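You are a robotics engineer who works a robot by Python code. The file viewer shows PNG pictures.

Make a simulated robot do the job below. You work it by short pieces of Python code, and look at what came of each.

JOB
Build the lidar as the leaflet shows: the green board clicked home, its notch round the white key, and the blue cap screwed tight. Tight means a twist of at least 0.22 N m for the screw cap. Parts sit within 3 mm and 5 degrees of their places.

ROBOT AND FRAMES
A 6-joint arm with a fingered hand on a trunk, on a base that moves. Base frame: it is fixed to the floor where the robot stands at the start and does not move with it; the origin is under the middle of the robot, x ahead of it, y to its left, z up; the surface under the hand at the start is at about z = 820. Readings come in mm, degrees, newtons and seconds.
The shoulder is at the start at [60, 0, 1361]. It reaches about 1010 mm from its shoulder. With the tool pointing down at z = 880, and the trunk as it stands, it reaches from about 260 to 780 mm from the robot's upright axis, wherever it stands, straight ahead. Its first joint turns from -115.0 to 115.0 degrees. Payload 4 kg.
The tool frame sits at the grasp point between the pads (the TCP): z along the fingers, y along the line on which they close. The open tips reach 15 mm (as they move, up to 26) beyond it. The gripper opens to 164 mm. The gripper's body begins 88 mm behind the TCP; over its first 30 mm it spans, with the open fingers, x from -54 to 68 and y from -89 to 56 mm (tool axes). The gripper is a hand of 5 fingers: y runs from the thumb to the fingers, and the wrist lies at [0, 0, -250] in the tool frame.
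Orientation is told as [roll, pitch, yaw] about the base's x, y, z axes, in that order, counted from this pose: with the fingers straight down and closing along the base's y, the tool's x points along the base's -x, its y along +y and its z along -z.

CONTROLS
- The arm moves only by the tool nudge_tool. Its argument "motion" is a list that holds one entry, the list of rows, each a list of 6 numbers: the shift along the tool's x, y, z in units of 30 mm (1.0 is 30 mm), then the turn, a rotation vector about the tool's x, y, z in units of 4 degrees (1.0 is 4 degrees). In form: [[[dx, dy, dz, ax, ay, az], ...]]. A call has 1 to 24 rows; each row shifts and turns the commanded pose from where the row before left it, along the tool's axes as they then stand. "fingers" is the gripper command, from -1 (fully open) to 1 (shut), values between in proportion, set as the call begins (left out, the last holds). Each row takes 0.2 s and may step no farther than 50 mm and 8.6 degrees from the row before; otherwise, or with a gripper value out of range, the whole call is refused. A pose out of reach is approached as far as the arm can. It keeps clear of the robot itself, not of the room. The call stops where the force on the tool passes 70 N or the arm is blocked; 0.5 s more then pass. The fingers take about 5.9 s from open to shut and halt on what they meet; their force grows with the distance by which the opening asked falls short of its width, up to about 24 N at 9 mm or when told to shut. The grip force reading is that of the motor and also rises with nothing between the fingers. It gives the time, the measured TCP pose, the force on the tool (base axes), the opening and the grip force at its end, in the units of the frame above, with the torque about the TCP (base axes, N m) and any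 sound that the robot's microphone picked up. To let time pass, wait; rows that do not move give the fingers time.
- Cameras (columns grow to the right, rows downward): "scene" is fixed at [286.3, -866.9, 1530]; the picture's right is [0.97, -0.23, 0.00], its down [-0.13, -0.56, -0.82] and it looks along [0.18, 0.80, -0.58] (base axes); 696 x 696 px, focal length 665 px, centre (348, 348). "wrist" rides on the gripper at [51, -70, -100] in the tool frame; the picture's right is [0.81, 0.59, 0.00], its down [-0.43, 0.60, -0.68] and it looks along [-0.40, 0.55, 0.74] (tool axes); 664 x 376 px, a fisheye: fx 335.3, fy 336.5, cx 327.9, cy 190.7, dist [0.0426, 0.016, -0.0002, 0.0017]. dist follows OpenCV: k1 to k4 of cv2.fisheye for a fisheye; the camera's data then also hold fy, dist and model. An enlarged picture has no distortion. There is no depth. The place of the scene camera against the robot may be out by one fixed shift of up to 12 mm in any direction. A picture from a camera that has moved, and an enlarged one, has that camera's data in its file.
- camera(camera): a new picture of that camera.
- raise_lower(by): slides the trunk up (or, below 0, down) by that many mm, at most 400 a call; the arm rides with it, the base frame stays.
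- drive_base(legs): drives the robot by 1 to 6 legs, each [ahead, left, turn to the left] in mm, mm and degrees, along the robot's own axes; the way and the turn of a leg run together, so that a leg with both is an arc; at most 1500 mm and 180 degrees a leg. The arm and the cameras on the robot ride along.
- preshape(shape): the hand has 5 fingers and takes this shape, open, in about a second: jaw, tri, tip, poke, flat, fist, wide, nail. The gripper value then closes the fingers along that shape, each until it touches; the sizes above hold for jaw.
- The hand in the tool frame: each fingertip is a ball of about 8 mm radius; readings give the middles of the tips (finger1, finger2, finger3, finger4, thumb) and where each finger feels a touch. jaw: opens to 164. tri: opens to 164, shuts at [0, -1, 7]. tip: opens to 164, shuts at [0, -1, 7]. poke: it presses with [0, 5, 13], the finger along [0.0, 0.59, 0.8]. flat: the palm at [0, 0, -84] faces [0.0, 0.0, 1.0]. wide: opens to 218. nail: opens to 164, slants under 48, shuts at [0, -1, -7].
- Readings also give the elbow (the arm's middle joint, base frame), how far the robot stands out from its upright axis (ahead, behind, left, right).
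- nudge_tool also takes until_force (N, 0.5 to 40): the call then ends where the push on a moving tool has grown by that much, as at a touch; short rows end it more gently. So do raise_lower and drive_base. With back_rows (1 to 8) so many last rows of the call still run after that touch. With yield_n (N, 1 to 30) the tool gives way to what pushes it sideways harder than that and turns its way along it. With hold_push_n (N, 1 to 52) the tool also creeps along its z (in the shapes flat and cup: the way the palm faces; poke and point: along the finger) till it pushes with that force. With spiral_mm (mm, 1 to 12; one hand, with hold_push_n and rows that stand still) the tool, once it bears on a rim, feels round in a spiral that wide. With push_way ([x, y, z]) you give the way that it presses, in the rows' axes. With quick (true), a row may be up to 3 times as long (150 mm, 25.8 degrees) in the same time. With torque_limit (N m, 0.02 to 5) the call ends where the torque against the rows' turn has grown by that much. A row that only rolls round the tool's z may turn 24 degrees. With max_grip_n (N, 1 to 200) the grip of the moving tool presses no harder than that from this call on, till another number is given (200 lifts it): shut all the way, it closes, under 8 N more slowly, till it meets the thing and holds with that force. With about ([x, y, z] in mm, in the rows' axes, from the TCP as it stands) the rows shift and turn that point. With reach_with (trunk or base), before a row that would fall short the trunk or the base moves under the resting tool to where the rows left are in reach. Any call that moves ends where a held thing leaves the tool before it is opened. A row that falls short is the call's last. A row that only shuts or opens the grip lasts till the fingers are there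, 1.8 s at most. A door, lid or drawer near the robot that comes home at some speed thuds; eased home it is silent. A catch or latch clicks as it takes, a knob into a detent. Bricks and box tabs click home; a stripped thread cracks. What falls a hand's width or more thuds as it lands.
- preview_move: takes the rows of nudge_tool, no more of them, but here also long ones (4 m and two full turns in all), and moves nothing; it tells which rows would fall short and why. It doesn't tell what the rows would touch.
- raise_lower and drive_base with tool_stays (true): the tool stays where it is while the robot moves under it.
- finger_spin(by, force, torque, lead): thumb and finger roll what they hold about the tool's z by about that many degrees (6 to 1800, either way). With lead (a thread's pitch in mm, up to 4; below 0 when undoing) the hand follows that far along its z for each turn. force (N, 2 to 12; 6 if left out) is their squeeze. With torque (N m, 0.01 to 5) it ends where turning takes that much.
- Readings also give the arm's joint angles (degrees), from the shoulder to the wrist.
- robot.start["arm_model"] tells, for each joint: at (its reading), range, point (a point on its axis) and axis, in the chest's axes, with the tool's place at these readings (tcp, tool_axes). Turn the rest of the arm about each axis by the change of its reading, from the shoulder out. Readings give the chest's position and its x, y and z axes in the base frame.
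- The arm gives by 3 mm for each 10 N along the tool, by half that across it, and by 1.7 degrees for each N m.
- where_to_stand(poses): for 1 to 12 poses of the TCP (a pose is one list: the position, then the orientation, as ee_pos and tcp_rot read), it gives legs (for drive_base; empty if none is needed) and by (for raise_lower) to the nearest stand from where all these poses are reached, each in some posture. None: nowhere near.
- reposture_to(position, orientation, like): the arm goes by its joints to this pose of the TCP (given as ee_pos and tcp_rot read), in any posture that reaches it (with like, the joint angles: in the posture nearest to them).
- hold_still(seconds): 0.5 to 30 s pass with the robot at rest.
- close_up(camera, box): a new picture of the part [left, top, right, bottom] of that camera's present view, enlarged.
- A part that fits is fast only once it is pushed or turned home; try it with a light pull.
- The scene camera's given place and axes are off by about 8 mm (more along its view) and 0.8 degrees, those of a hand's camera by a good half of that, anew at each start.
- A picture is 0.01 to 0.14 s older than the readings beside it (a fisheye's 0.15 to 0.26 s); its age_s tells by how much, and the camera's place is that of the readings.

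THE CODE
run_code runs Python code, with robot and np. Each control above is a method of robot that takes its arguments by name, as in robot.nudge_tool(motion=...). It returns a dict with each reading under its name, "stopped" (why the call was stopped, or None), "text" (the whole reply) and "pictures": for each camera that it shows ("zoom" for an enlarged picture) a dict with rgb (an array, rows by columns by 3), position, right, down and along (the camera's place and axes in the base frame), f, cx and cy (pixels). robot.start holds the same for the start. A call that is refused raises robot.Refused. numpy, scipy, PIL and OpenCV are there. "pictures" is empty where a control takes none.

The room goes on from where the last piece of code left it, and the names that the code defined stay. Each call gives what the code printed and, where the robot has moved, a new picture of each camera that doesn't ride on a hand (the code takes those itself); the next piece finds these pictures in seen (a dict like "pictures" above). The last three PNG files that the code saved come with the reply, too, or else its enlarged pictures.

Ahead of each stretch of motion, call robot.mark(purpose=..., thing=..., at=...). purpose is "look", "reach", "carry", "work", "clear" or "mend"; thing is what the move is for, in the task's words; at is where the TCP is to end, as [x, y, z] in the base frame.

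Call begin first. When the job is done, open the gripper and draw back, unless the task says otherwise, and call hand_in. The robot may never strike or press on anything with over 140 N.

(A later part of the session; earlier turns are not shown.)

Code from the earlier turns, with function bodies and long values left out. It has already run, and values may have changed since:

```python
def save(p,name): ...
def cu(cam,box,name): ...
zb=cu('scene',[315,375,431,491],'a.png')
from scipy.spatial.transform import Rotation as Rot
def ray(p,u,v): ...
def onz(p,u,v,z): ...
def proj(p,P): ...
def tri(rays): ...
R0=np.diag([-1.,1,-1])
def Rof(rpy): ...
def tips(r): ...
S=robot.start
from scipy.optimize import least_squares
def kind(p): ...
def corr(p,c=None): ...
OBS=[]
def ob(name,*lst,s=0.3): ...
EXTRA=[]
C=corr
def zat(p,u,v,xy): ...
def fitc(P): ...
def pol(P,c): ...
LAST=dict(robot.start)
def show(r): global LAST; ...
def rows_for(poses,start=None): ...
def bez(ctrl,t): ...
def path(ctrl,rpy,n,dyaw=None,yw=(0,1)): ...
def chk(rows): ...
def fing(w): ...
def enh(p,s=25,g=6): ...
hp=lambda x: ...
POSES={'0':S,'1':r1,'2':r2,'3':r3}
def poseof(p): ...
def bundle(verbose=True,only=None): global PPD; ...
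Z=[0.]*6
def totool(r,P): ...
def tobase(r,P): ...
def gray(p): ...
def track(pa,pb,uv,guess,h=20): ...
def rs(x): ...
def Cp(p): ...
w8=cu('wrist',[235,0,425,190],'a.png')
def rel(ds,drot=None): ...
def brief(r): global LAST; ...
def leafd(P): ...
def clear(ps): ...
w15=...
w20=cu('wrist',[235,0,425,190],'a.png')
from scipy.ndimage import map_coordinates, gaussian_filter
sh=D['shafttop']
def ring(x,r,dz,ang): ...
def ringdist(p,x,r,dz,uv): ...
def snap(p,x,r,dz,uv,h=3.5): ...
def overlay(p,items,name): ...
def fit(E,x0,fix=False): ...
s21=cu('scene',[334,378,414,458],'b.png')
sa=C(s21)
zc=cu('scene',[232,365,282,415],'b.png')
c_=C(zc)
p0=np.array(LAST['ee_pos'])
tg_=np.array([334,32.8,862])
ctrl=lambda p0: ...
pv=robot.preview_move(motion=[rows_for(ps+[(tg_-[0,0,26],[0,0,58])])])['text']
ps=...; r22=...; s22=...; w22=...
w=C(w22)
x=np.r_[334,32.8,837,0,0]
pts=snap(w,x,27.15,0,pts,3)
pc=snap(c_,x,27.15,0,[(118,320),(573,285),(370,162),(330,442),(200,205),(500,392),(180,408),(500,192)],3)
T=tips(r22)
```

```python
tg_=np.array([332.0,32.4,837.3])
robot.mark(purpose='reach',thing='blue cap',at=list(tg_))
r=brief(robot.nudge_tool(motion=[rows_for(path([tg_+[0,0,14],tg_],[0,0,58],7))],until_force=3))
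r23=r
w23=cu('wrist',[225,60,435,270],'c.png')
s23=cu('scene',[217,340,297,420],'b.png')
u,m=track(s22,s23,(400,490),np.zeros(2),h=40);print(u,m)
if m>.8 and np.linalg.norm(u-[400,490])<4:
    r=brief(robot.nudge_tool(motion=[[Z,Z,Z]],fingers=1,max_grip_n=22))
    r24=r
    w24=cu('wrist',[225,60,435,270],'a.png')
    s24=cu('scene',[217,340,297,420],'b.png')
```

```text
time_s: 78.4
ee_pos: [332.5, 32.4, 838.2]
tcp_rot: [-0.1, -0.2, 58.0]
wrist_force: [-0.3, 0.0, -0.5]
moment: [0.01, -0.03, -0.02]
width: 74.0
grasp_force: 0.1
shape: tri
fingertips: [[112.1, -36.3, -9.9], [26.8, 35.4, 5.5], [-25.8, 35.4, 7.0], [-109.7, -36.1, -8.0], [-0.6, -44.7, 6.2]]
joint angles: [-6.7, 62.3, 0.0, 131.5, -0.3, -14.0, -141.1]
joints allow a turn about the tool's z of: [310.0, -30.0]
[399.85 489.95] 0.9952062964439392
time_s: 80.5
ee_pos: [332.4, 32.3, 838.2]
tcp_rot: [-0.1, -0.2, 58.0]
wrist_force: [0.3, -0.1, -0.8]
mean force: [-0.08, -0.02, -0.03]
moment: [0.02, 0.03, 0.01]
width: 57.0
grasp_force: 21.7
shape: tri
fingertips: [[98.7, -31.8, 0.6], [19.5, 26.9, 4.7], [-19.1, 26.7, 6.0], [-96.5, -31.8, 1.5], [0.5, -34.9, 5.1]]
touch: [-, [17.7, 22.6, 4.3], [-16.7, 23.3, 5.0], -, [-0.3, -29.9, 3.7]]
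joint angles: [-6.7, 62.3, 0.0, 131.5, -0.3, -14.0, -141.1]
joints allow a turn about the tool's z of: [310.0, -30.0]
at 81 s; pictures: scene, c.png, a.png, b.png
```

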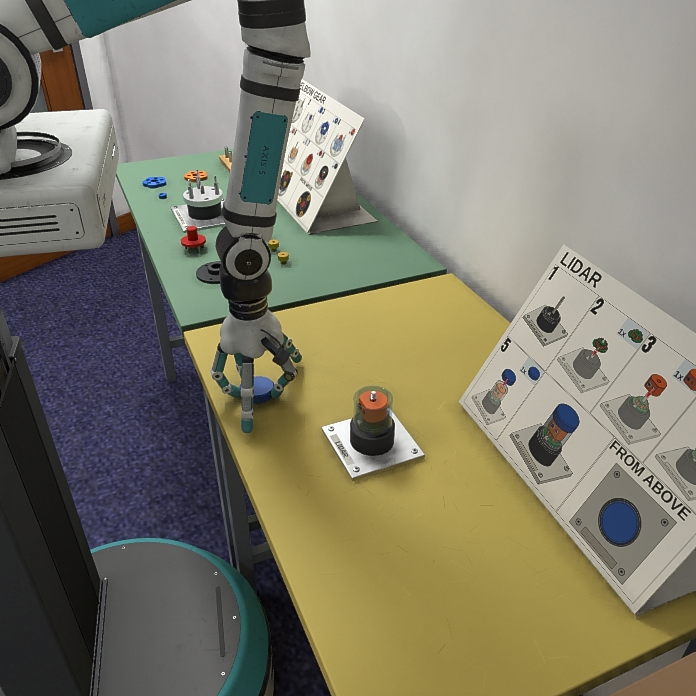

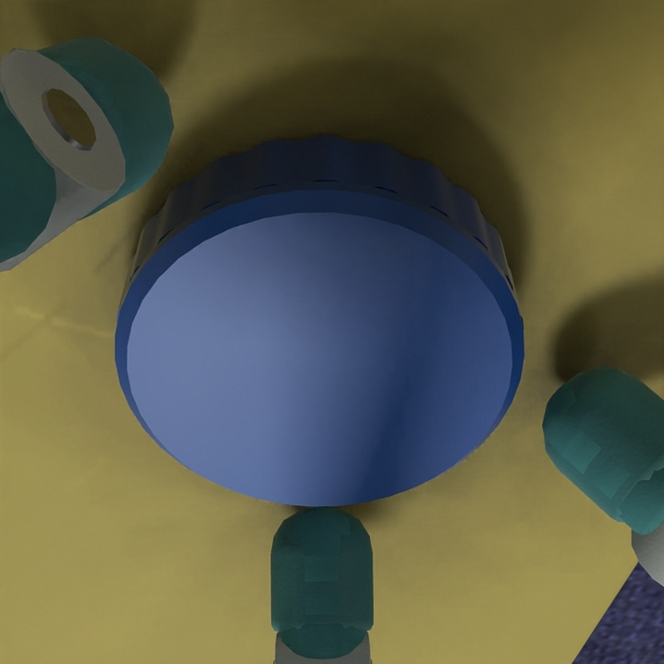

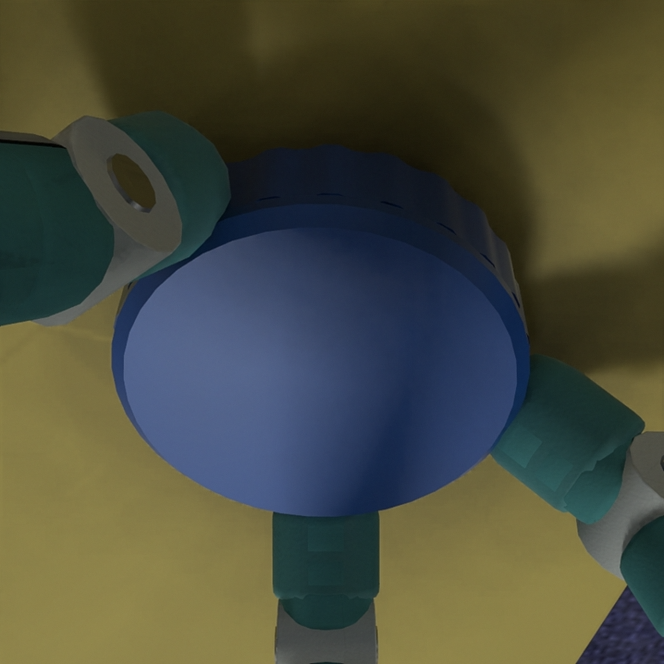

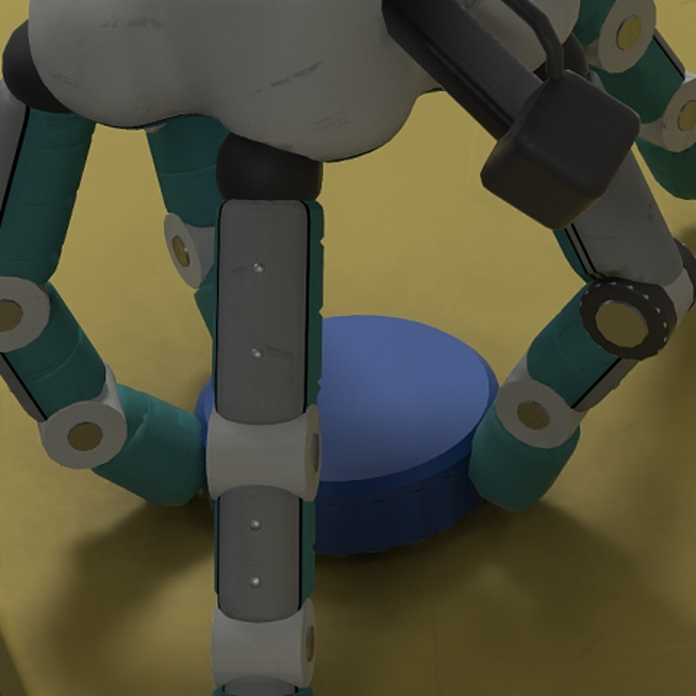

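```python
def capedges(p,x,r,h=4,step=4):
    ang=np.arange(0,360,step);Q=proj(p,ring(x,r,0,ang));Qi=proj(p,ring(x,r-1,0,ang));Qn=proj(p,ring(x,r,0,ang+.5))
    im=gaussian_filter(p['rgb'].astype(float),(.7,.7,0));out=[]
    for u,ui,un in zip(Q,Qi,Qn):
        t=(un-u)/np.linalg.norm(un-u);n=np.array([-t[1],t[0]]);n*=np.sign(n@(u-ui))
        ss=np.arange(-h,h+.01,.25);G=u+ss[:,None,None]*n+np.arange(-3,4)[None,:,None]*t
        if G.min()<1 or G.max()>im.shape[0]-2: continue
        v=np.stack([map_coordinates(im[...,c],[G[...,1],G[...,0]],order=1).mean(1) for c in range(3)],1)
        if not(v[0,2]>1.2*v[0,1] and v[0,2]>45): continue
        g=np.linalg.norm(np.gradient(gaussian_filter(v,(2,0)),axis=0),axis=1);k=np.argmax(g)
        if 1<k<len(ss)-2 and g[k]>.8: out.append(u+n*ss[k])
    return out
def planeres(p,x,r,uv):
    uv=np.array(uv);d=p['along']+((uv[:,0]-p['cx'])/p['f'])[:,None]*p['right']+((uv[:,1]-p['cy'])/p['f'])[:,None]*p['down']
    n=Rot.from_rotvec(np.radians([x[3],x[4],0])).apply([0,0,1.]);t=((x[:3]-p['position'])@n)/(d@n)
    return np.linalg.norm(p['position']+d*t[:,None]-x[:3],axis=1)-r
def capfit(pics,x,r=27.1,hs=(14,6,3,3),seeds=None):
    x=np.array(x,float)
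    if seeds: x=least_squares(lambda x:np.concatenate([planeres(p,x,r,e) for p,e in zip(pics,seeds)]),x).x
    for h in hs:
        Es=[capedges(p,x,r,h) for p in pics]
        s=least_squares(lambda x:np.concatenate([planeres(p,x,r,e) for p,e in zip(pics,Es)]),x,loss='cauchy',f_scale=.12 if h<5 else .5);x=s.x
    print('fit',x,[len(e) for e in Es],'mad',np.median(np.abs(s.fun)).round(3));return x
sd23=[(127,355),(512,355),(320,212),(320,505),(200,243),(440,243),(190,466),(450,466)]
sd24=[(124,368),(517,372),(320,228),(320,516),(200,256),(440,259),(190,478),(450,480)]
x0=np.r_[332,32.4,837,0,0]
print('before');xa=capfit([C(w23)],x0,hs=(3,3),seeds=[sd23]);xb=capfit([C(s23)],np.r_[334,32.7,837,0,0],hs=(3,3));capfit([c_],xb,hs=(4,3))
print('after');xc=capfit([C(w24)],x0,hs=(3,3),seeds=[sd24]);xd=capfit([C(s24)],xb,hs=(3,3),seeds=[[(360,315),(430,327),(475,356),(488,388),(460,440),(400,470),(330,481),(210,400)]])
overlay(C(w24),[(xc,27.1,0)],'a.png');overlay(C(s24),[(xd,27.1,0)],'b.png')
print(totool(r24,xc[:3]))
```

```text
before
fit [331.85  33.3  834.34  -0.     0.1 ] [90] mad 0.031
fit [334.06  33.23 836.61   0.3   -0.08] [55] mad 0.015
fit [334.03  32.39 837.22   0.26  -0.  ] [90] mad 0.03
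after
fit [331.93  32.86 837.69  -2.09   0.74] [88] mad 0.03
fit [334.41  35.09 837.1   -1.64   0.63] [53] mad 0.028
[-0.23  0.69  0.51]
at 81 s; pictures: a.png, b.png
```

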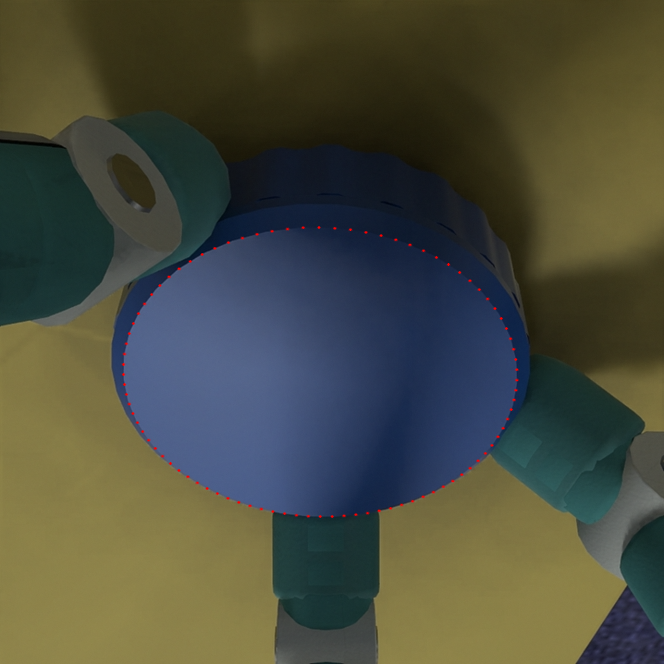

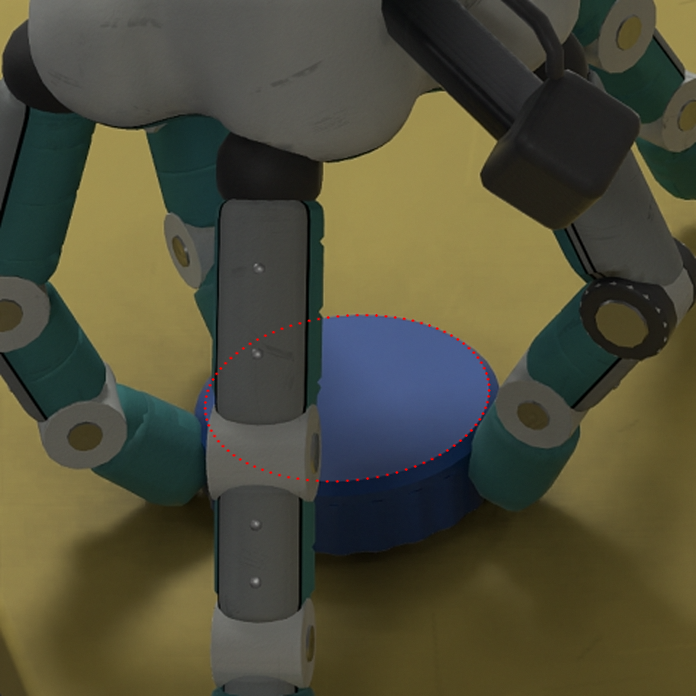

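```python
def rpy_of(R): return Rot.from_matrix(R@R0).as_euler('xyz',degrees=True)
Rt=Rot.from_rotvec(np.radians([2.05,-.68,0])).as_matrix()@Rof(LAST['tcp_rot']);rp=rpy_of(Rt);print(rp)
p0=np.array(LAST['ee_pos']);tg_=np.array([491.0,-128.9,948])
ps=path([p0+[0,0,90],p0+[30,-30,150],tg_+[-20,20,40],tg_+[0,0,35],tg_],rp,17)
print(np.array([q for q,_ in ps])[-9:],clear(ps))
rows=rows_for(ps);chk(rows)
robot.mark(purpose='carry',thing='blue cap',at=[491,-128.9,932])
r=brief(robot.nudge_tool(motion=[rows]))
r25=r;POSES['25']=r
w25=cu('wrist',[225,0,435,210],'a.png')
w25b=cu('wrist',[225,60,435,270],'c.png')
s25=cu('scene',[334,354,414,434],'b.png')
```

```text
[ 0.41 -2.3  57.99]
[[ 401.41  -37.77  966.86]
 [ 418.87  -55.55  973.24]
 [ 436.7   -73.7   977.03]
 [ 454.7   -92.03  978.09]
 [ 471.64 -109.27  975.62]
 [ 483.98 -121.8   968.93]
 [ 489.87 -127.76  958.63]
 [ 490.95 -128.85  950.7 ]
 [ 491.   -128.9   948.  ]] 132.96723793997643
rows 17 max mm 25.72075657119379 max deg 0.17331366968463047
time_s: 82.9
ee_pos: [364.3, -0.2, 939.7]
tcp_rot: [-0.1, -0.4, 58.0]
wrist_force: [0.1, -0.4, -0.6]
moment: [0.02, 0.04, -0.03]
width: 57.0
grasp_force: 21.9
shape: tri
fingertips: [[95.4, -29.3, 2.7], [19.5, 26.9, 4.7], [-19.1, 26.7, 6.0], [-89.6, -29.1, 4.4], [0.5, -34.9, 5.1]]
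touch: [-, [17.2, 23.1, 3.9], [-16.4, 22.8, 5.0], -, [-0.4, -29.6, 3.7]]
joint angles: [0.6, 42.4, 0.0, 138.1, -23.1, -1.0, -125.5]
out of reach, approached as far as the arm can: row 7 (row 7: the arm can't take that pose from this posture; short by 7.0 mm and 0.0 degrees)
joints allow a turn about the tool's z of: [330.0, -180.0]
at 83 s; pictures: scene, a.png, c.png, b.png
```

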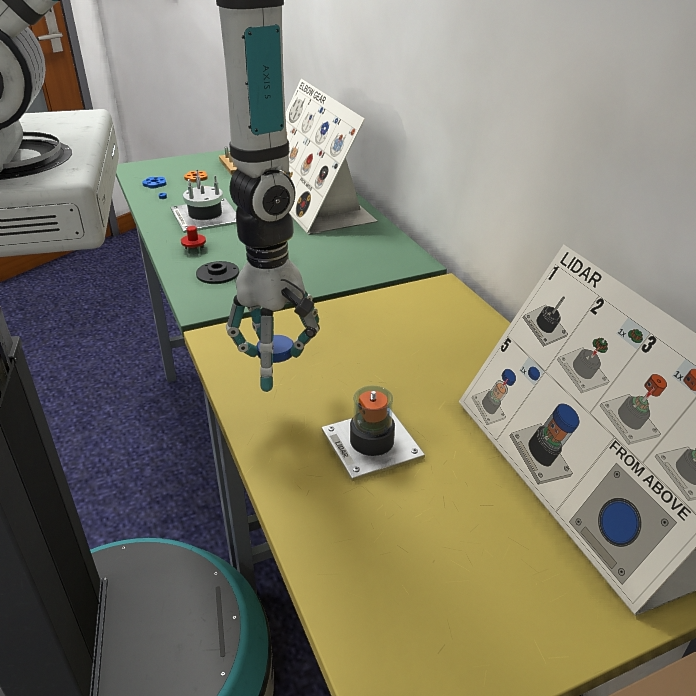

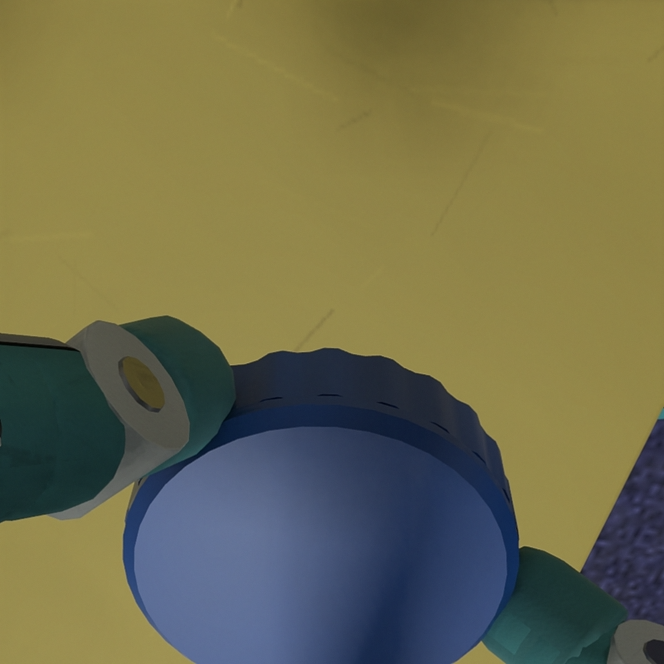

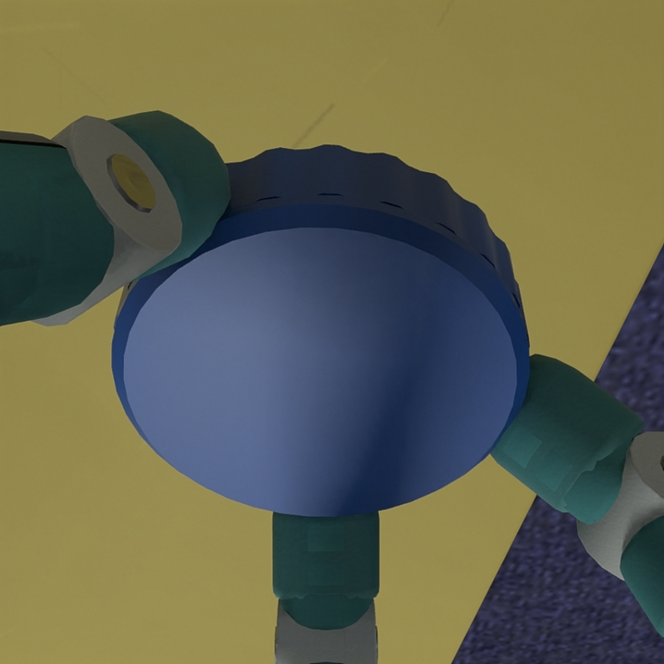

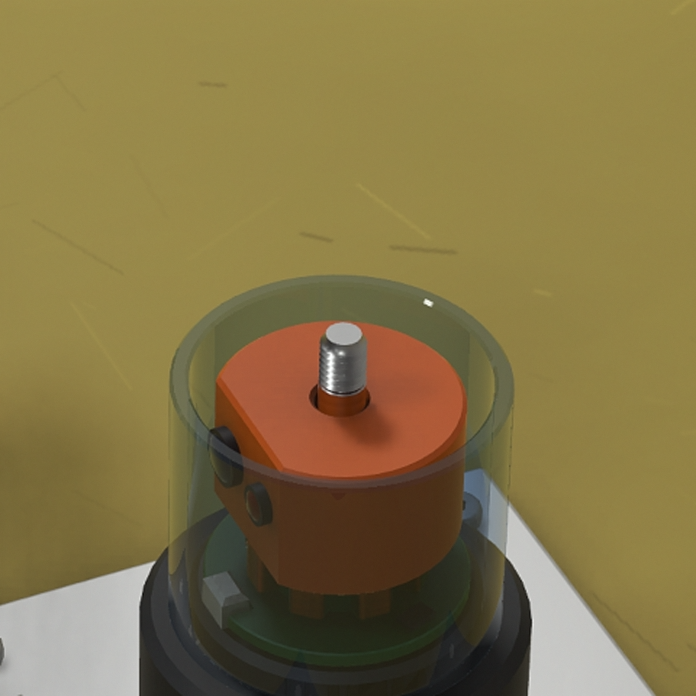

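```python
del POSES['25']
print(robot.preview_move(motion=[[Z]])['text']);print(tips(LAST))
Rt2=Rot.from_euler('z',-5,degrees=True).as_matrix()@Rt;rp2=rpy_of(Rt2);print(rp2)
p0=np.array(LAST['ee_pos']);tg_=np.array([491.0,-128.9,948])
base=path([p0+[25,-25,35],tg_+[-25,25,40],tg_+[0,0,32],tg_],rp2,14)
AM=S['arm_model']
def fk(q):
    P=np.array(AM['tcp'],float);R=np.array(AM['tool_axes'],float).T
    for i in reversed(range(7)):
        ax=np.array(AM['axis'][i],float)
        if np.linalg.norm(ax)<.5: continue
        Ri=Rot.from_rotvec(ax/np.linalg.norm(ax)*np.radians(q[i]-AM['at'][i])).as_matrix();c=np.array(AM['point'][i])
        P=c+Ri@(P-c);R=Ri@R
    A=np.array(LAST['chest axes']).T
    return np.array(LAST['chest position'])+A@P,A@R
q0=np.array(LAST['joint angles']);P,R=fk(q0);print(P,rpy_of(R));dP=p0-P;dR=Rof(LAST['tcp_rot'])@R.T
def ik(p,R,q):
    idx=[0,1,3,4,5,6]
    def f(x):
        qq=q.copy();qq[idx]=x;P,RR=fk(qq);return np.r_[P+dP-p,300*Rot.from_matrix(dR@RR@R.T).as_rotvec()]
    qq=q.copy();qq[idx]=least_squares(f,q[idx]).x;return qq
q1=ik(tg_,Rt2,np.array([16.8,47,0,115,5,18,-165.]));print(q1)
print(Rot.from_matrix(Rt2@Rof([0,0,53]).T).as_rotvec(degrees=True))
```

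```text
every row is in reach
fingertips at the last pose, as now bent (base frame): [[340.0, -98.0, 936.0], [332.0, -3.0, 935.0], [352.0, 29.0, 934.0], [438.0, 59.0, 936.0], [394.0, -20.0, 935.0]]
[[338.61 -96.62 936.39]
 [331.18  -2.46 934.82]
 [351.81  30.18 933.79]
 [436.48  60.38 935.98]
 [393.66 -19.09 934.66]]
[ 0.41 -2.3  52.99]
[363.15  -1.93 941.36] [-0.16 -0.55 57.99]
[  18.18   47.38    0.    114.64    8.06   17.7  -168.85]
[ 2.08 -1.06 -0.  ]
at 83 s; pictures: scene
```

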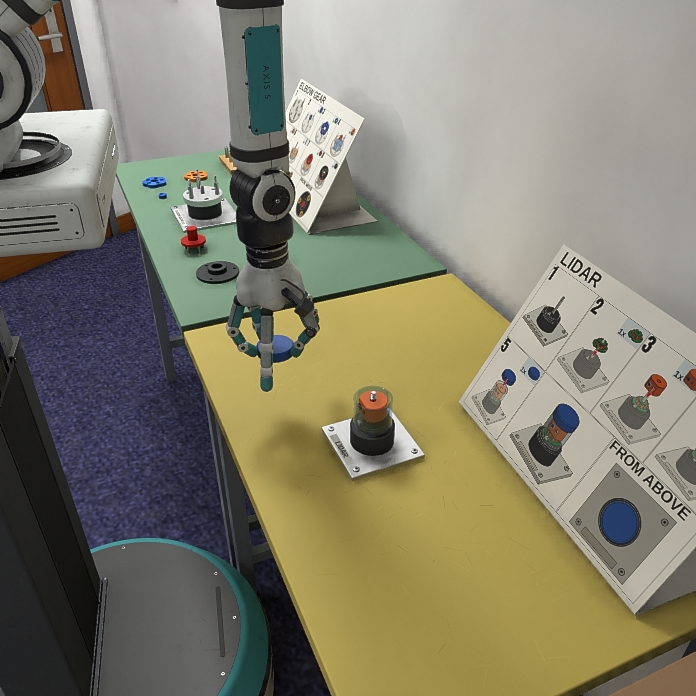

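```python
pts_=np.array([p for p,_ in base]);s_=np.cumsum(np.linalg.norm(np.diff(np.r_[[p0],pts_],axis=0),axis=1));s_/=s_[-1]
ps=[];q=q0.copy();sum0=q0[1]+q0[3]+q0[5];sum1=q1[1]+q1[3]+q1[5]
for p,a in zip(pts_,s_):
    b=min(1,a/.85)
    def mk(x): return np.array([x[0],x[1],0,x[2],q0[4]+(q1[4]-q0[4])*b,sum0+(sum1-sum0)*b-x[1]-x[2],q0[6]+(q1[6]-q0[6])*b])
    q=mk(least_squares(lambda x:fk(mk(x))[0]+dP-p,q[[0,1,3]]).x);ps.append((p,rpy_of(dR@fk(q)[1])));print(p,ps[-1][1],q)
rows=rows_for(ps);chk(rows)
pv=robot.preview_move(motion=[rows])['text'];print(pv)
if 'every row is in reach' in pv:
    r=brief(robot.nudge_tool(motion=[rows]))
    r25=r
    w25=cu('wrist',[225,0,435,210],'a.png')
    w25b=cu('wrist',[225,60,435,270],'c.png')
    s25=cu('scene',[334,354,414,434],'b.png')
```

```text
[366.13  -2.04 942.1 ] [-0.24 -0.25 58.08] [   0.77   41.95    0.    138.05  -22.46   -0.5  -126.39]
[370.95  -6.89 947.28] [-0.53  0.1  58.15] [   1.3    41.02    0.    137.78  -20.91    0.72 -128.54]
[379.26 -15.3  954.06] [-0.87  0.57 58.06] [   2.33   39.91    0.    137.03  -18.46    2.59 -131.96]
[391.33 -27.55 961.35] [-1.11  1.02 57.67] [   3.99   38.94    0.    135.57  -15.09    5.04 -136.65]
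[404.56 -41.01 967.3 ] [-1.13  1.23 57.09] [   5.92   38.42    0.    133.63  -11.52    7.53 -141.61]
[418.05 -54.76 971.83] [-0.98  1.17 56.43] [   7.96   38.34    0.    131.38   -7.95    9.89 -146.58]
[431.73 -68.7  975.07] [-0.69  0.83 55.76] [  10.06   38.63    0.    128.88   -4.38   12.12 -151.55]
[445.53 -82.75 976.96] [-0.35  0.21 55.11] [  12.18   39.27    0.    126.18   -0.8    14.2  -156.51]
[459.4  -96.87 977.16] [ 0.01 -0.68 54.54] [  14.28   40.29    0.    123.29    2.77   16.09 -161.48]
[ 473.15 -110.85  974.66] [ 0.32 -1.78 54.09] [  16.32   41.8     0.    120.23    6.33   17.67 -166.44]
[ 484.49 -122.34  967.77] [ 0.44 -2.41 53.51] [  17.7    43.82    0.    117.36    8.06   18.54 -168.85]
[ 489.84 -127.74  957.91] [ 0.43 -2.39 53.06] [  18.13   45.78    0.    115.55    8.06   18.4  -168.85]
[ 490.94 -128.84  950.52] [ 0.42 -2.33 52.99] [  18.19   46.99    0.    114.82    8.06   17.91 -168.85]
[ 491.  -128.9  948. ] [ 0.41 -2.3  52.99] [  18.18   47.38    0.    114.64    8.06   17.7  -168.85]
rows 14 max mm 19.792573336623395 max deg 1.228921783798158
every row is in reach
fingertips at the last pose, as now bent (base frame): [[459.0, -224.0, 940.0], [459.0, -129.0, 942.0], [482.0, -99.0, 943.0], [569.0, -76.0, 946.0], [519.0, -151.0, 942.0]]
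time_s: 86.0
ee_pos: [491.8, -130.4, 948.1]
tcp_rot: [0.6, -2.4, 53.0]
wrist_force: [0.0, -0.1, -0.7]
moment: [-0.02, -0.03, 0.02]
width: 56.3
grasp_force: 22.6
shape: tri
fingertips: [[95.4, -29.3, 2.7], [19.6, 26.8, 5.4], [-19.1, 26.7, 6.0], [-89.7, -28.8, 4.9], [0.5, -34.9, 5.1]]
touch: [-, [18.2, 23.2, 5.2], [-16.8, 22.6, 5.4], -, [-0.3, -30.4, 4.6]]
joint angles: [18.2, 47.4, 0.0, 114.6, 8.2, 17.8, -169.0]
joints allow a turn about the tool's z of: [340.0, 0.0]
at 86 s; pictures: scene, a.png, c.png, b.png
```

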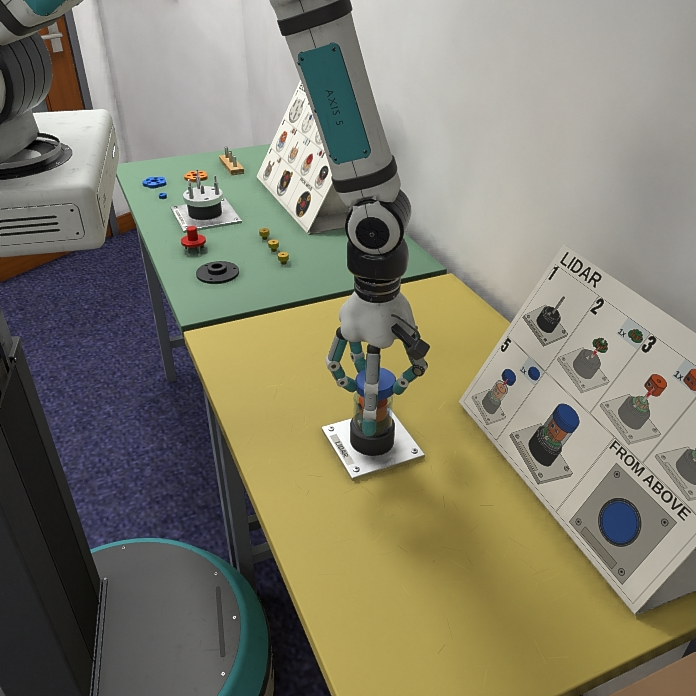

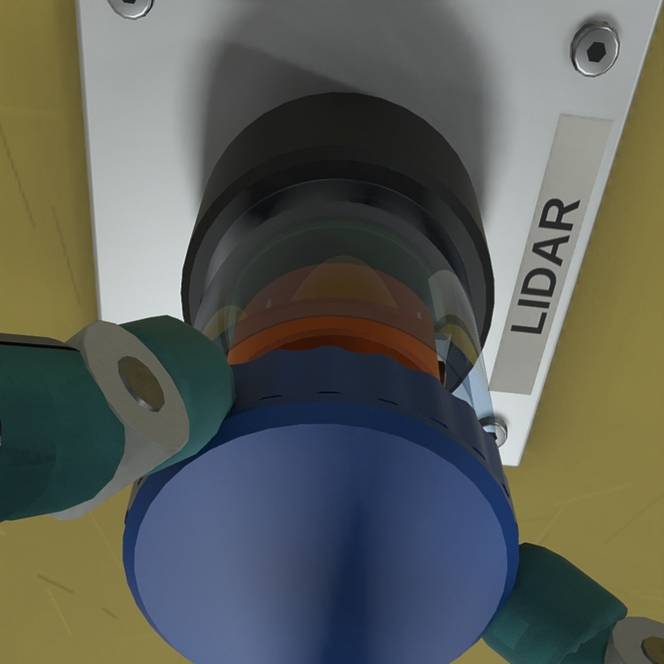

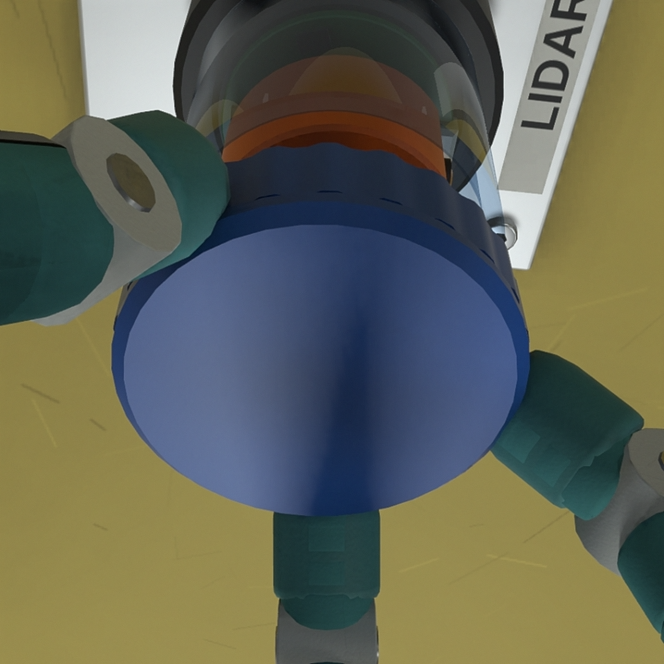

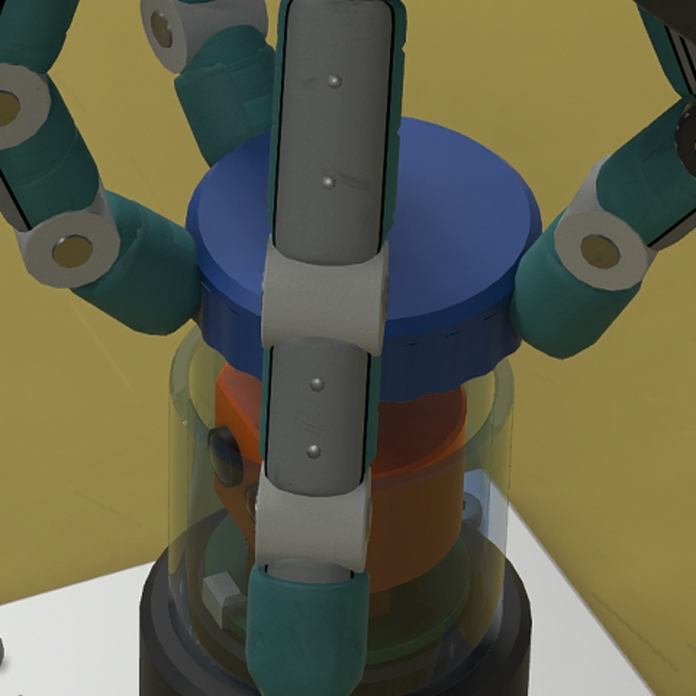

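```python
POSES['25']=r25
ob('scrD',(w25,597,52),(zb,248,561),s=.15)
ob('lab1',(w25,562,113),(zb,239.5,531),s=.25);ob('lab2',(w25,612,119),(zb,192,543),(w8,150,16),s=.25)
ob('lab3',(w25,531,394),(zb,87,364),(w20,586,61),(w15,582,53),s=.25)
ob('scrC',(w25b,500,238.5),s=.3);ob('scrA',(w25,131,-4),s=.5)
EXTRA.append(lambda P:[(P['scrD'][2]-P['scrB'][2])/.3,*(((P['scrA']+P['scrB']+P['scrC']+P['scrD'])/4-P['shafttop'])[:2]/.2)])
D=bundle(only=['scr','lab','shaft']);sh=D['shafttop']
wb,sa=Cp(w25b),Cp(s25)
x0=np.r_[493,-130,947,0,0]
sdw=[(124,366),(517,370),(320,225),(320,516),(200,254),(440,257),(190,477),(450,479)]
sds=[(198,215),(530,215),(420,121),(490,153),(235,150),(250,291),(420,313),(490,283)]
capfit([wb],x0,hs=(3,3),seeds=[sdw]);capfit([sa],x0,hs=(3,3),seeds=[sds])
for rr in (26.9,27.1):
    xc=capfit([wb,sa],x0,r=rr,hs=(3,3),seeds=[sdw,sds])
    bot=ring(xc,0,-16,[0])[0];print('bottom centre offset',bot-sh,'tool',totool(r25,xc[:3]-PPD['25'][:3]))
xs=np.r_[sh[:2],0,0,0]
its=[(xc,27.1,0),(xc,29.3,-16),(xs,33.6,828.2),(xs,25.45,912.3),(xs,28.5,912.3)]
overlay(Cp(w25),its,'a.png');overlay(sa,its,'b.png')
```

```text
cost 194.86030641376863 scene [ 1.51  1.59 14.43  0.55 -0.3  -0.24] +- [1.46 1.37 2.7  0.07 0.07 0.09] 
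wrist [-0.58 -0.98 -5.35 -0.57  0.17  0.33] +- [0.36 0.34 0.56 0.09 0.1  0.11]
lab1 [ 454.21 -171.01  829.07] +- [0.52 0.52 0.95] res [0.24 0.24]
lab2 [ 443.08 -171.98  828.39] +- [0.58 0.63 1.  ] res [ 0.85  0.74 11.04]
lab3 [ 429.65 -105.28  829.87] +- [0.46 0.5  0.94] res [0.3  0.26 0.13 0.23]
scrA [ 546.9  -166.49  832.25] +- [0.55 0.43 0.81] res [0.05 0.06 0.04 0.9 ]
scrB [528.93 -72.78 832.31] +- [0.43 0.5  0.82] res [0.01 0.22 0.12]
scrC [435.33 -90.83 832.29] +- [0.42 0.46 0.84] res [0.05 0.11 0.1  0.12 0.1  0.22]
scrD [ 453.39 -184.25  831.98] +- [0.51 0.44 0.83] res [0.14 0.15]
shafttop [ 491.1  -128.77  922.35] +- [0.42 0.38 0.62] res [0.13 0.13 0.06]
0 [-0.03  0.05 -0.3   0.05  0.02 -0.06]
1 [ 0.65 -0.22 -0.04 -0.04 -0.06  0.05]
2 [ 0.02 -0.21 -0.33  0.01  0.02 -0.02]
3 [-0.63  0.1  -0.07 -0.01  0.02  0.03]
7 [ 0.38 -0.08  0.25  0.   -0.07 -0.03]
8 [ 0.39 -0.44  1.05  0.06  0.01 -0.04]
9 [-0. -0.  0. -0. -0. -0.]
12 [-0.15 -0.26 -0.34 -0.   -0.01  0.01]
15 [-0.77  0.61 -0.21  0.01  0.01  0.01]
16 [ 0.  0. -0. -0. -0. -0.]
17 [-0. -0.  0. -0. -0.  0.]
20 [-0.95  0.41 -0.19 -0.05  0.03  0.04]
21 [ 0.  0. -0.  0.  0.  0.]
22 [-0. -0.  0. -0. -0.  0.]
25 [ 1.04  0.1   0.46  0.05 -0.03  0.02]
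fit [ 493.45 -131.01  948.82    0.96   -0.96] [90] mad 0.031
fit [ 493.31 -131.22  948.88    1.17   -0.98] [65] mad 0.016
fit [ 493.46 -131.24  948.95    1.49   -0.82] [90, 65] mad 0.094
bottom centre offset [ 2.59 -2.05 10.6 ] tool [ 0.36 -1.06 -0.41]
fit [ 493.41 -130.87  948.62    1.17   -0.96] [90, 65] mad 0.041
bottom centre offset [ 2.58 -1.78 10.27] tool [ 0.11 -0.8  -0.07]
at 86 s; pictures: a.png, b.png
```

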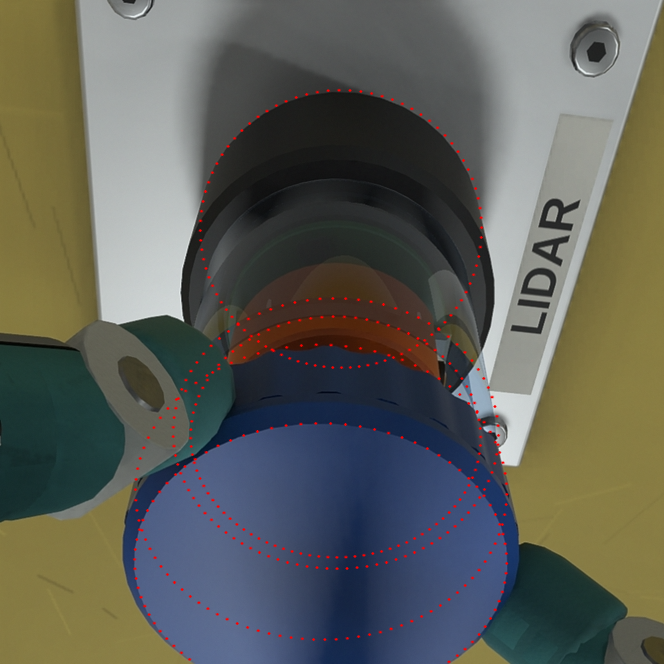

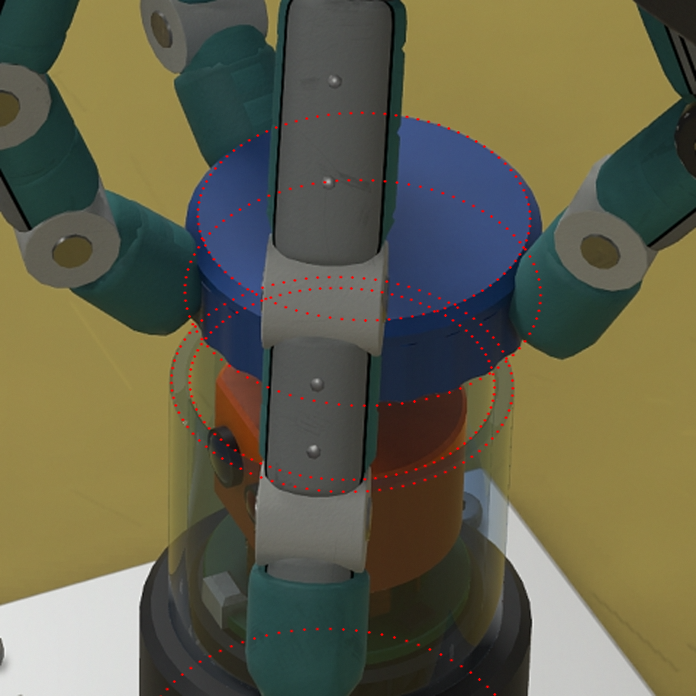

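```python
OBS[:]=[(p,u,v,'lab1' if (p is w8 and n=='lab2') else n,s) for p,u,v,n,s in OBS]
D=bundle(verbose=False);sh=D['shafttop'];print(sh,PPD['25'])
wb,sa=Cp(w25b),Cp(s25)
xc=capfit([wb,sa],x0,r=27.1,hs=(3,3),seeds=[sdw,sds])
off=xc[:2]-sh[:2];print(off)
Rn=Rot.from_rotvec(np.radians([-(xc[3]-.15),-xc[4],0])).as_matrix()@Rof(LAST['tcp_rot']);rpn=rpy_of(Rn);print(rpn)
p0=np.array(LAST['ee_pos']);tg_=p0+np.r_[-off,-7.0]
if np.linalg.norm(off-[2.3,-2.1])<.8:
    r=brief(robot.nudge_tool(motion=[rows_for(path([tg_+[0,0,5],tg_],rpn,4))],until_force=4))
    r26=r;POSES['26']=r
    w26=cu('wrist',[225,0,435,210],'a.png');w26['pose']='26'
    w26b=cu('wrist',[225,60,435,270],'c.png');w26b['pose']='26'
    s26=cu('scene',[334,354,414,434],'b.png')
    xg=np.r_[sh[:2],xc[2]-7,0,0]
    capfit([C(w26b)],xg,hs=(4,3),seeds=[sdw]);xs_=capfit([C(s26)],xg,hs=(8,4,3,3));overlay(C(s26),[(xs_,27.1,0)],'b.png')
```

```text
[ 491.06 -128.74  922.26] [ 0.96 -0.07  0.66  0.02 -0.02 -0.01]
fit [ 493.3  -130.97  948.68    1.26   -0.88] [90, 66] mad 0.054
[ 2.25 -2.23]
[ 0.63 -0.98 53.  ]
time_s: 87.2
ee_pos: [488.9, -126.8, 940.1]
tcp_rot: [0.6, -1.2, 53.0]
wrist_force: [0.3, 0.1, -0.3]
moment: [0.01, -0.01, -0.02]
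width: 56.3
grasp_force: 21.8
shape: tri
fingertips: [[95.4, -29.3, 2.7], [19.6, 26.8, 5.4], [-19.1, 26.7, 6.0], [-89.7, -28.8, 4.9], [0.5, -34.9, 5.1]]
touch: [-, [17.0, 22.3, 5.8], [-16.7, 23.8, 5.1], -, [0.0, -29.5, 4.1]]
joint angles: [17.4, 48.4, 0.0, 114.4, 4.6, 17.4, -164.9]
joints allow a turn about the tool's z of: [330.0, -10.0]
fit [ 489.95 -128.39  941.98    0.02   -0.22] [90] mad 0.033
fit [ 490.19 -128.73  942.17    0.27   -0.15] [66] mad 0.03
at 87 s; pictures: scene, a.png, c.png, b.png
```

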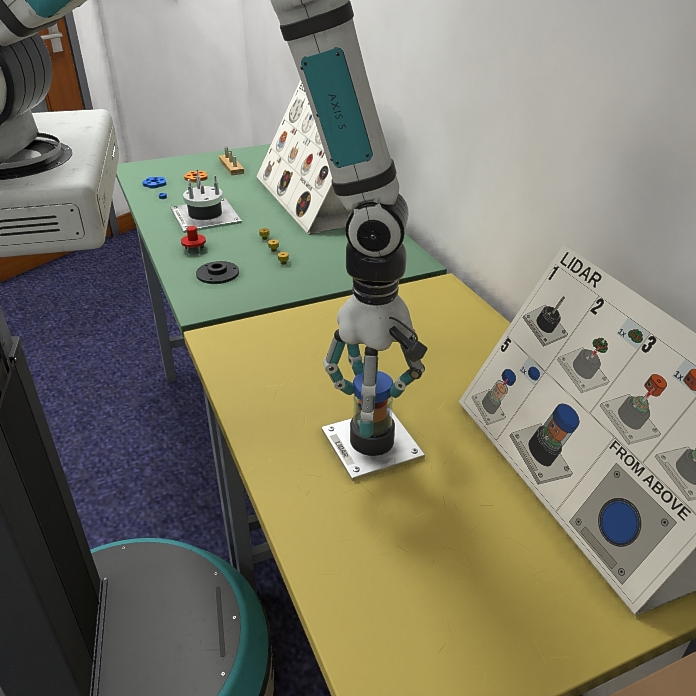

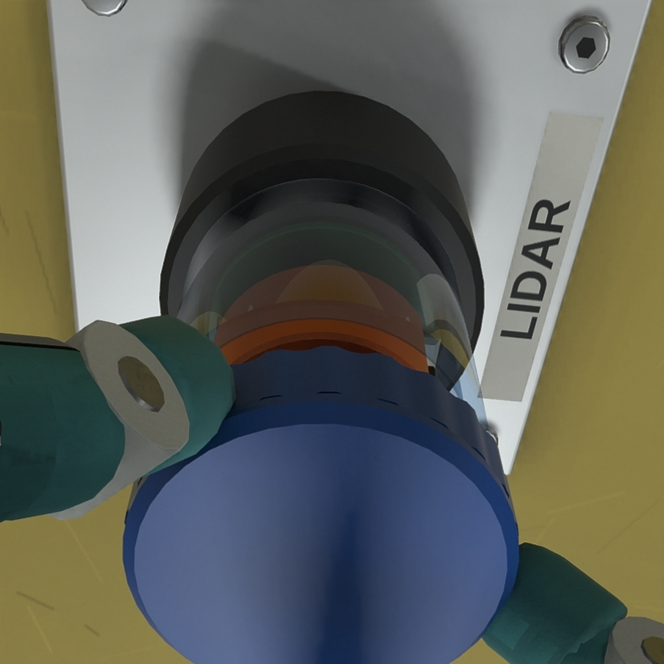

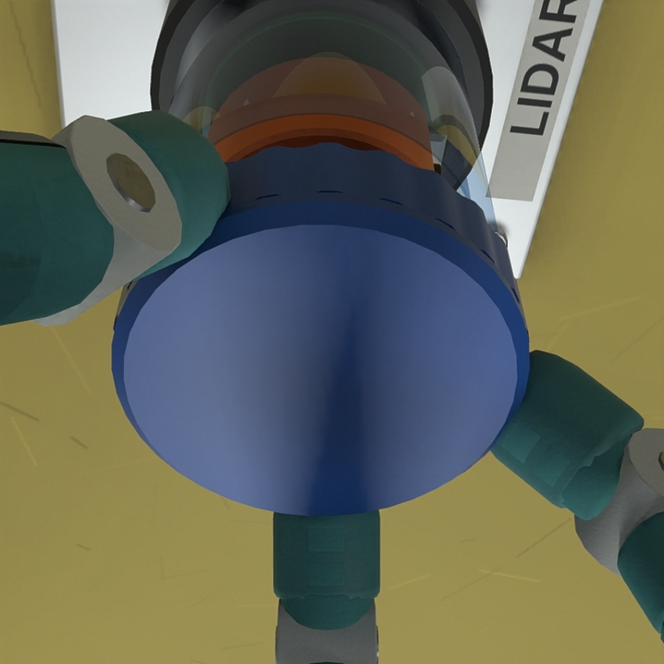

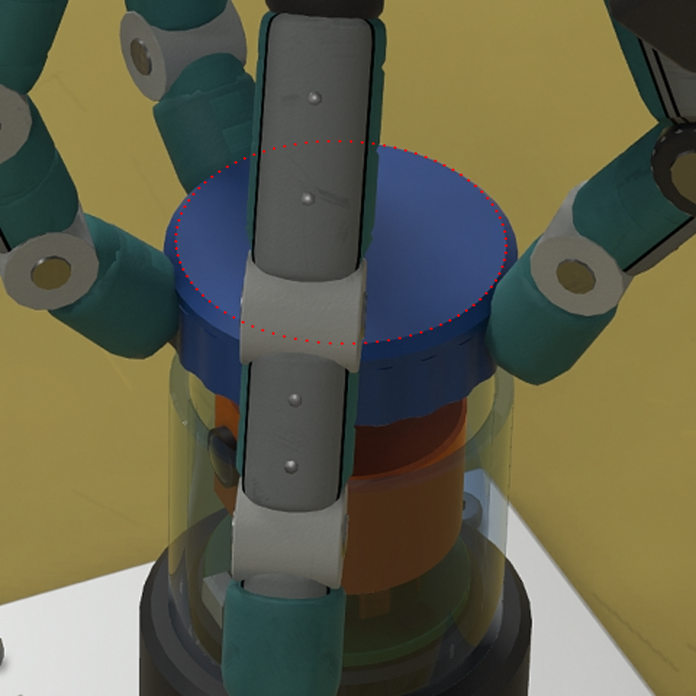

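```python
rows=rel([[.8,-.15,-d] for d in (1,2.3,3.5,4.7,5.9,7.1,8.3,9.5,10.7,11.9,13.1,14.3,15.5,16.7)])
r=brief(robot.nudge_tool(motion=[rows],until_force=5))
r27=r
w27=cu('wrist',[225,60,435,270],'a.png')
s27=cu('scene',[334,364,414,444],'b.png')
xw=capfit([C(w27)],np.r_[sh[:2],r['ee_pos'][2]+2,0,0],hs=(6,4,3),seeds=[sdw]);xs_=capfit([C(s27)],np.r_[sh[:2],xw[2],0,0],hs=(10,5,3,3));overlay(C(s27),[(xs_,27.1,0)],'b.png');print(sh)
```

```text
time_s: 89.9
ee_pos: [490.0, -126.9, 930.7]
tcp_rot: [0.5, -1.2, 53.0]
wrist_force: [-1.4, -1.1, 0.6]
moment: [-0.05, -0.03, 0.02]
width: 55.9
grasp_force: 21.9
shape: tri
fingertips: [[95.4, -29.3, 2.7], [19.8, 26.2, 6.0], [-19.1, 26.7, 6.0], [-89.7, -28.8, 4.9], [0.6, -34.6, 5.2]]
touch: [-, [17.3, 21.9, 4.7], [-16.8, 22.2, 5.1], -, [-0.6, -30.4, 4.7]]
joint angles: [17.4, 49.9, 0.0, 113.6, 4.8, 16.5, -164.9]
joints allow a turn about the tool's z of: [330.0, -10.0]
stopped in row 11: the force on the tool changed by as much as was asked; the commanded pose now lies on the row's line, as far along as the tool got
fit [ 490.48 -130.08  932.52    0.01    0.04] [90] mad 0.025
fit [ 491.04 -129.13  932.39    0.27    0.09] [65] mad 0.018
[ 491.06 -128.74  922.26]
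at 90 s; pictures: scene, a.png, b.png
```

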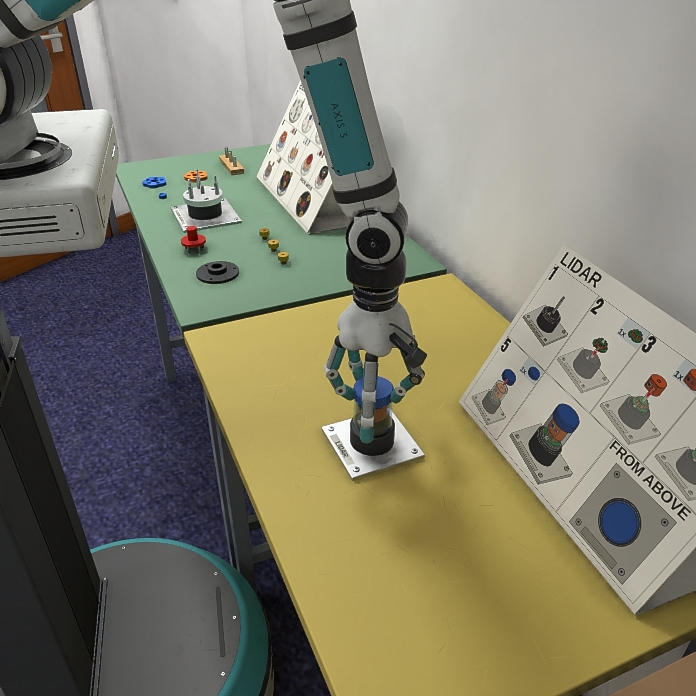

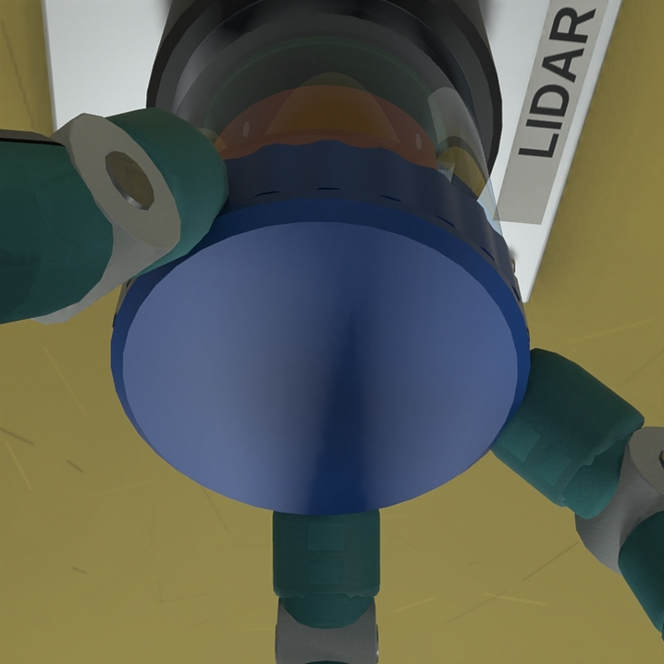

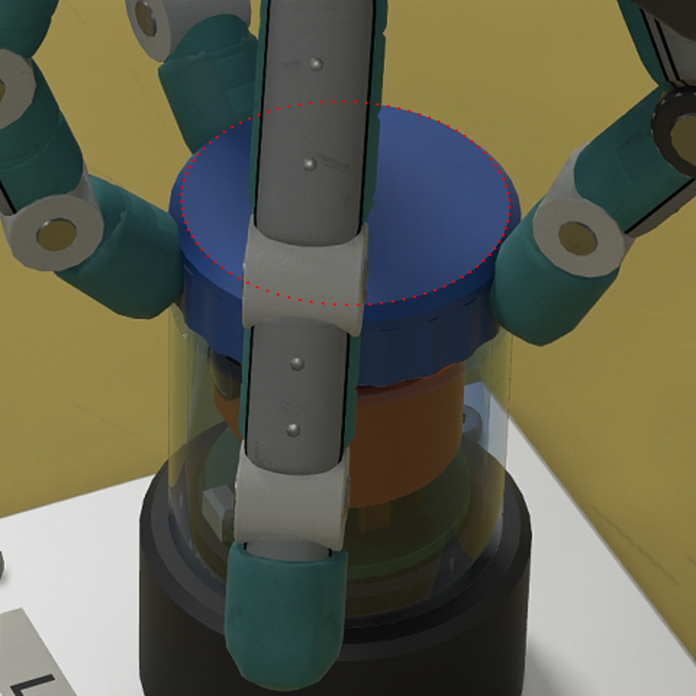

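```python
def turn_rows(steps,ct=(0.3,-1.0,6.0),lead=0.0,axis=None):
    R=Rof(LAST['tcp_rot']);ax=R.T@np.array([0,0,-1.]) if axis is None else np.array(axis);ct=np.array(ct);rows=[]
    for a in steps:
        Q=Rot.from_rotvec(np.radians(a)*ax);d=ct-Q.apply(ct)+ax*lead*a/360
        rows.append([float(v) for v in np.r_[d/30,ax*a/4]])
    return rows
AX=Rof(LAST['tcp_rot']).T@np.array([0,0,-1.]);print(AX*57.3)
def capcheck():
    global xs_,sC,wC
    wC=cu('wrist',[225,60,435,270],'a.png')
    sC=cu('scene',[334,364,414,444],'b.png')
    xs_=capfit([C(sC)],np.r_[sh[:2],xs_[2]-.8,0.2,0],hs=(9,5,3,3));overlay(C(sC),[(xs_,27.1,0)],'b.png')
    print('cap top on axis',zat(C(sC),*proj(C(sC),xs_[:3])[0],sh))
print('start',zat(C(s27),*proj(C(s27),xs_[:3])[0],sh))
robot.mark(purpose='work',thing='blue cap',at=[490,-127,928])
r=brief(robot.nudge_tool(motion=[turn_rows([4,7]+[8.4]*22,axis=AX)],hold_push_n=3,torque_limit=0.25))
r28=r
capcheck()
```

```text
[ 1.2  -0.5  57.29]
start [ 491.14 -128.76  932.09]
time_s: 95.1
ee_pos: [491.7, -129.4, 929.6]
tcp_rot: [0.3, -1.7, -143.2]
wrist_force: [-1.1, -3.1, 3.3]
moment: [-0.01, 0.03, 0.02]
width: 56.1
grasp_force: 22.1
shape: tri
fingertips: [[95.4, -29.3, 2.7], [18.7, 25.3, 5.2], [-20.0, 26.0, 6.8], [-89.7, -28.8, 4.9], [-0.2, -35.4, 6.4]]
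touch: [-, [17.0, 21.7, 5.3], [-17.0, 21.8, 4.9], -, [-0.5, -29.9, 5.3]]
joint angles: [15.9, 50.4, 0.0, 112.5, -4.9, 17.9, 42.0]
joints allow a turn about the tool's z of: [130.0, -210.0]
fit [ 491.08 -129.05  931.64    0.18   -0.04] [45] mad 0.018
cap top on axis [ 491.16 -128.77  931.41]
at 95 s; pictures: scene, a.png, b.png
```

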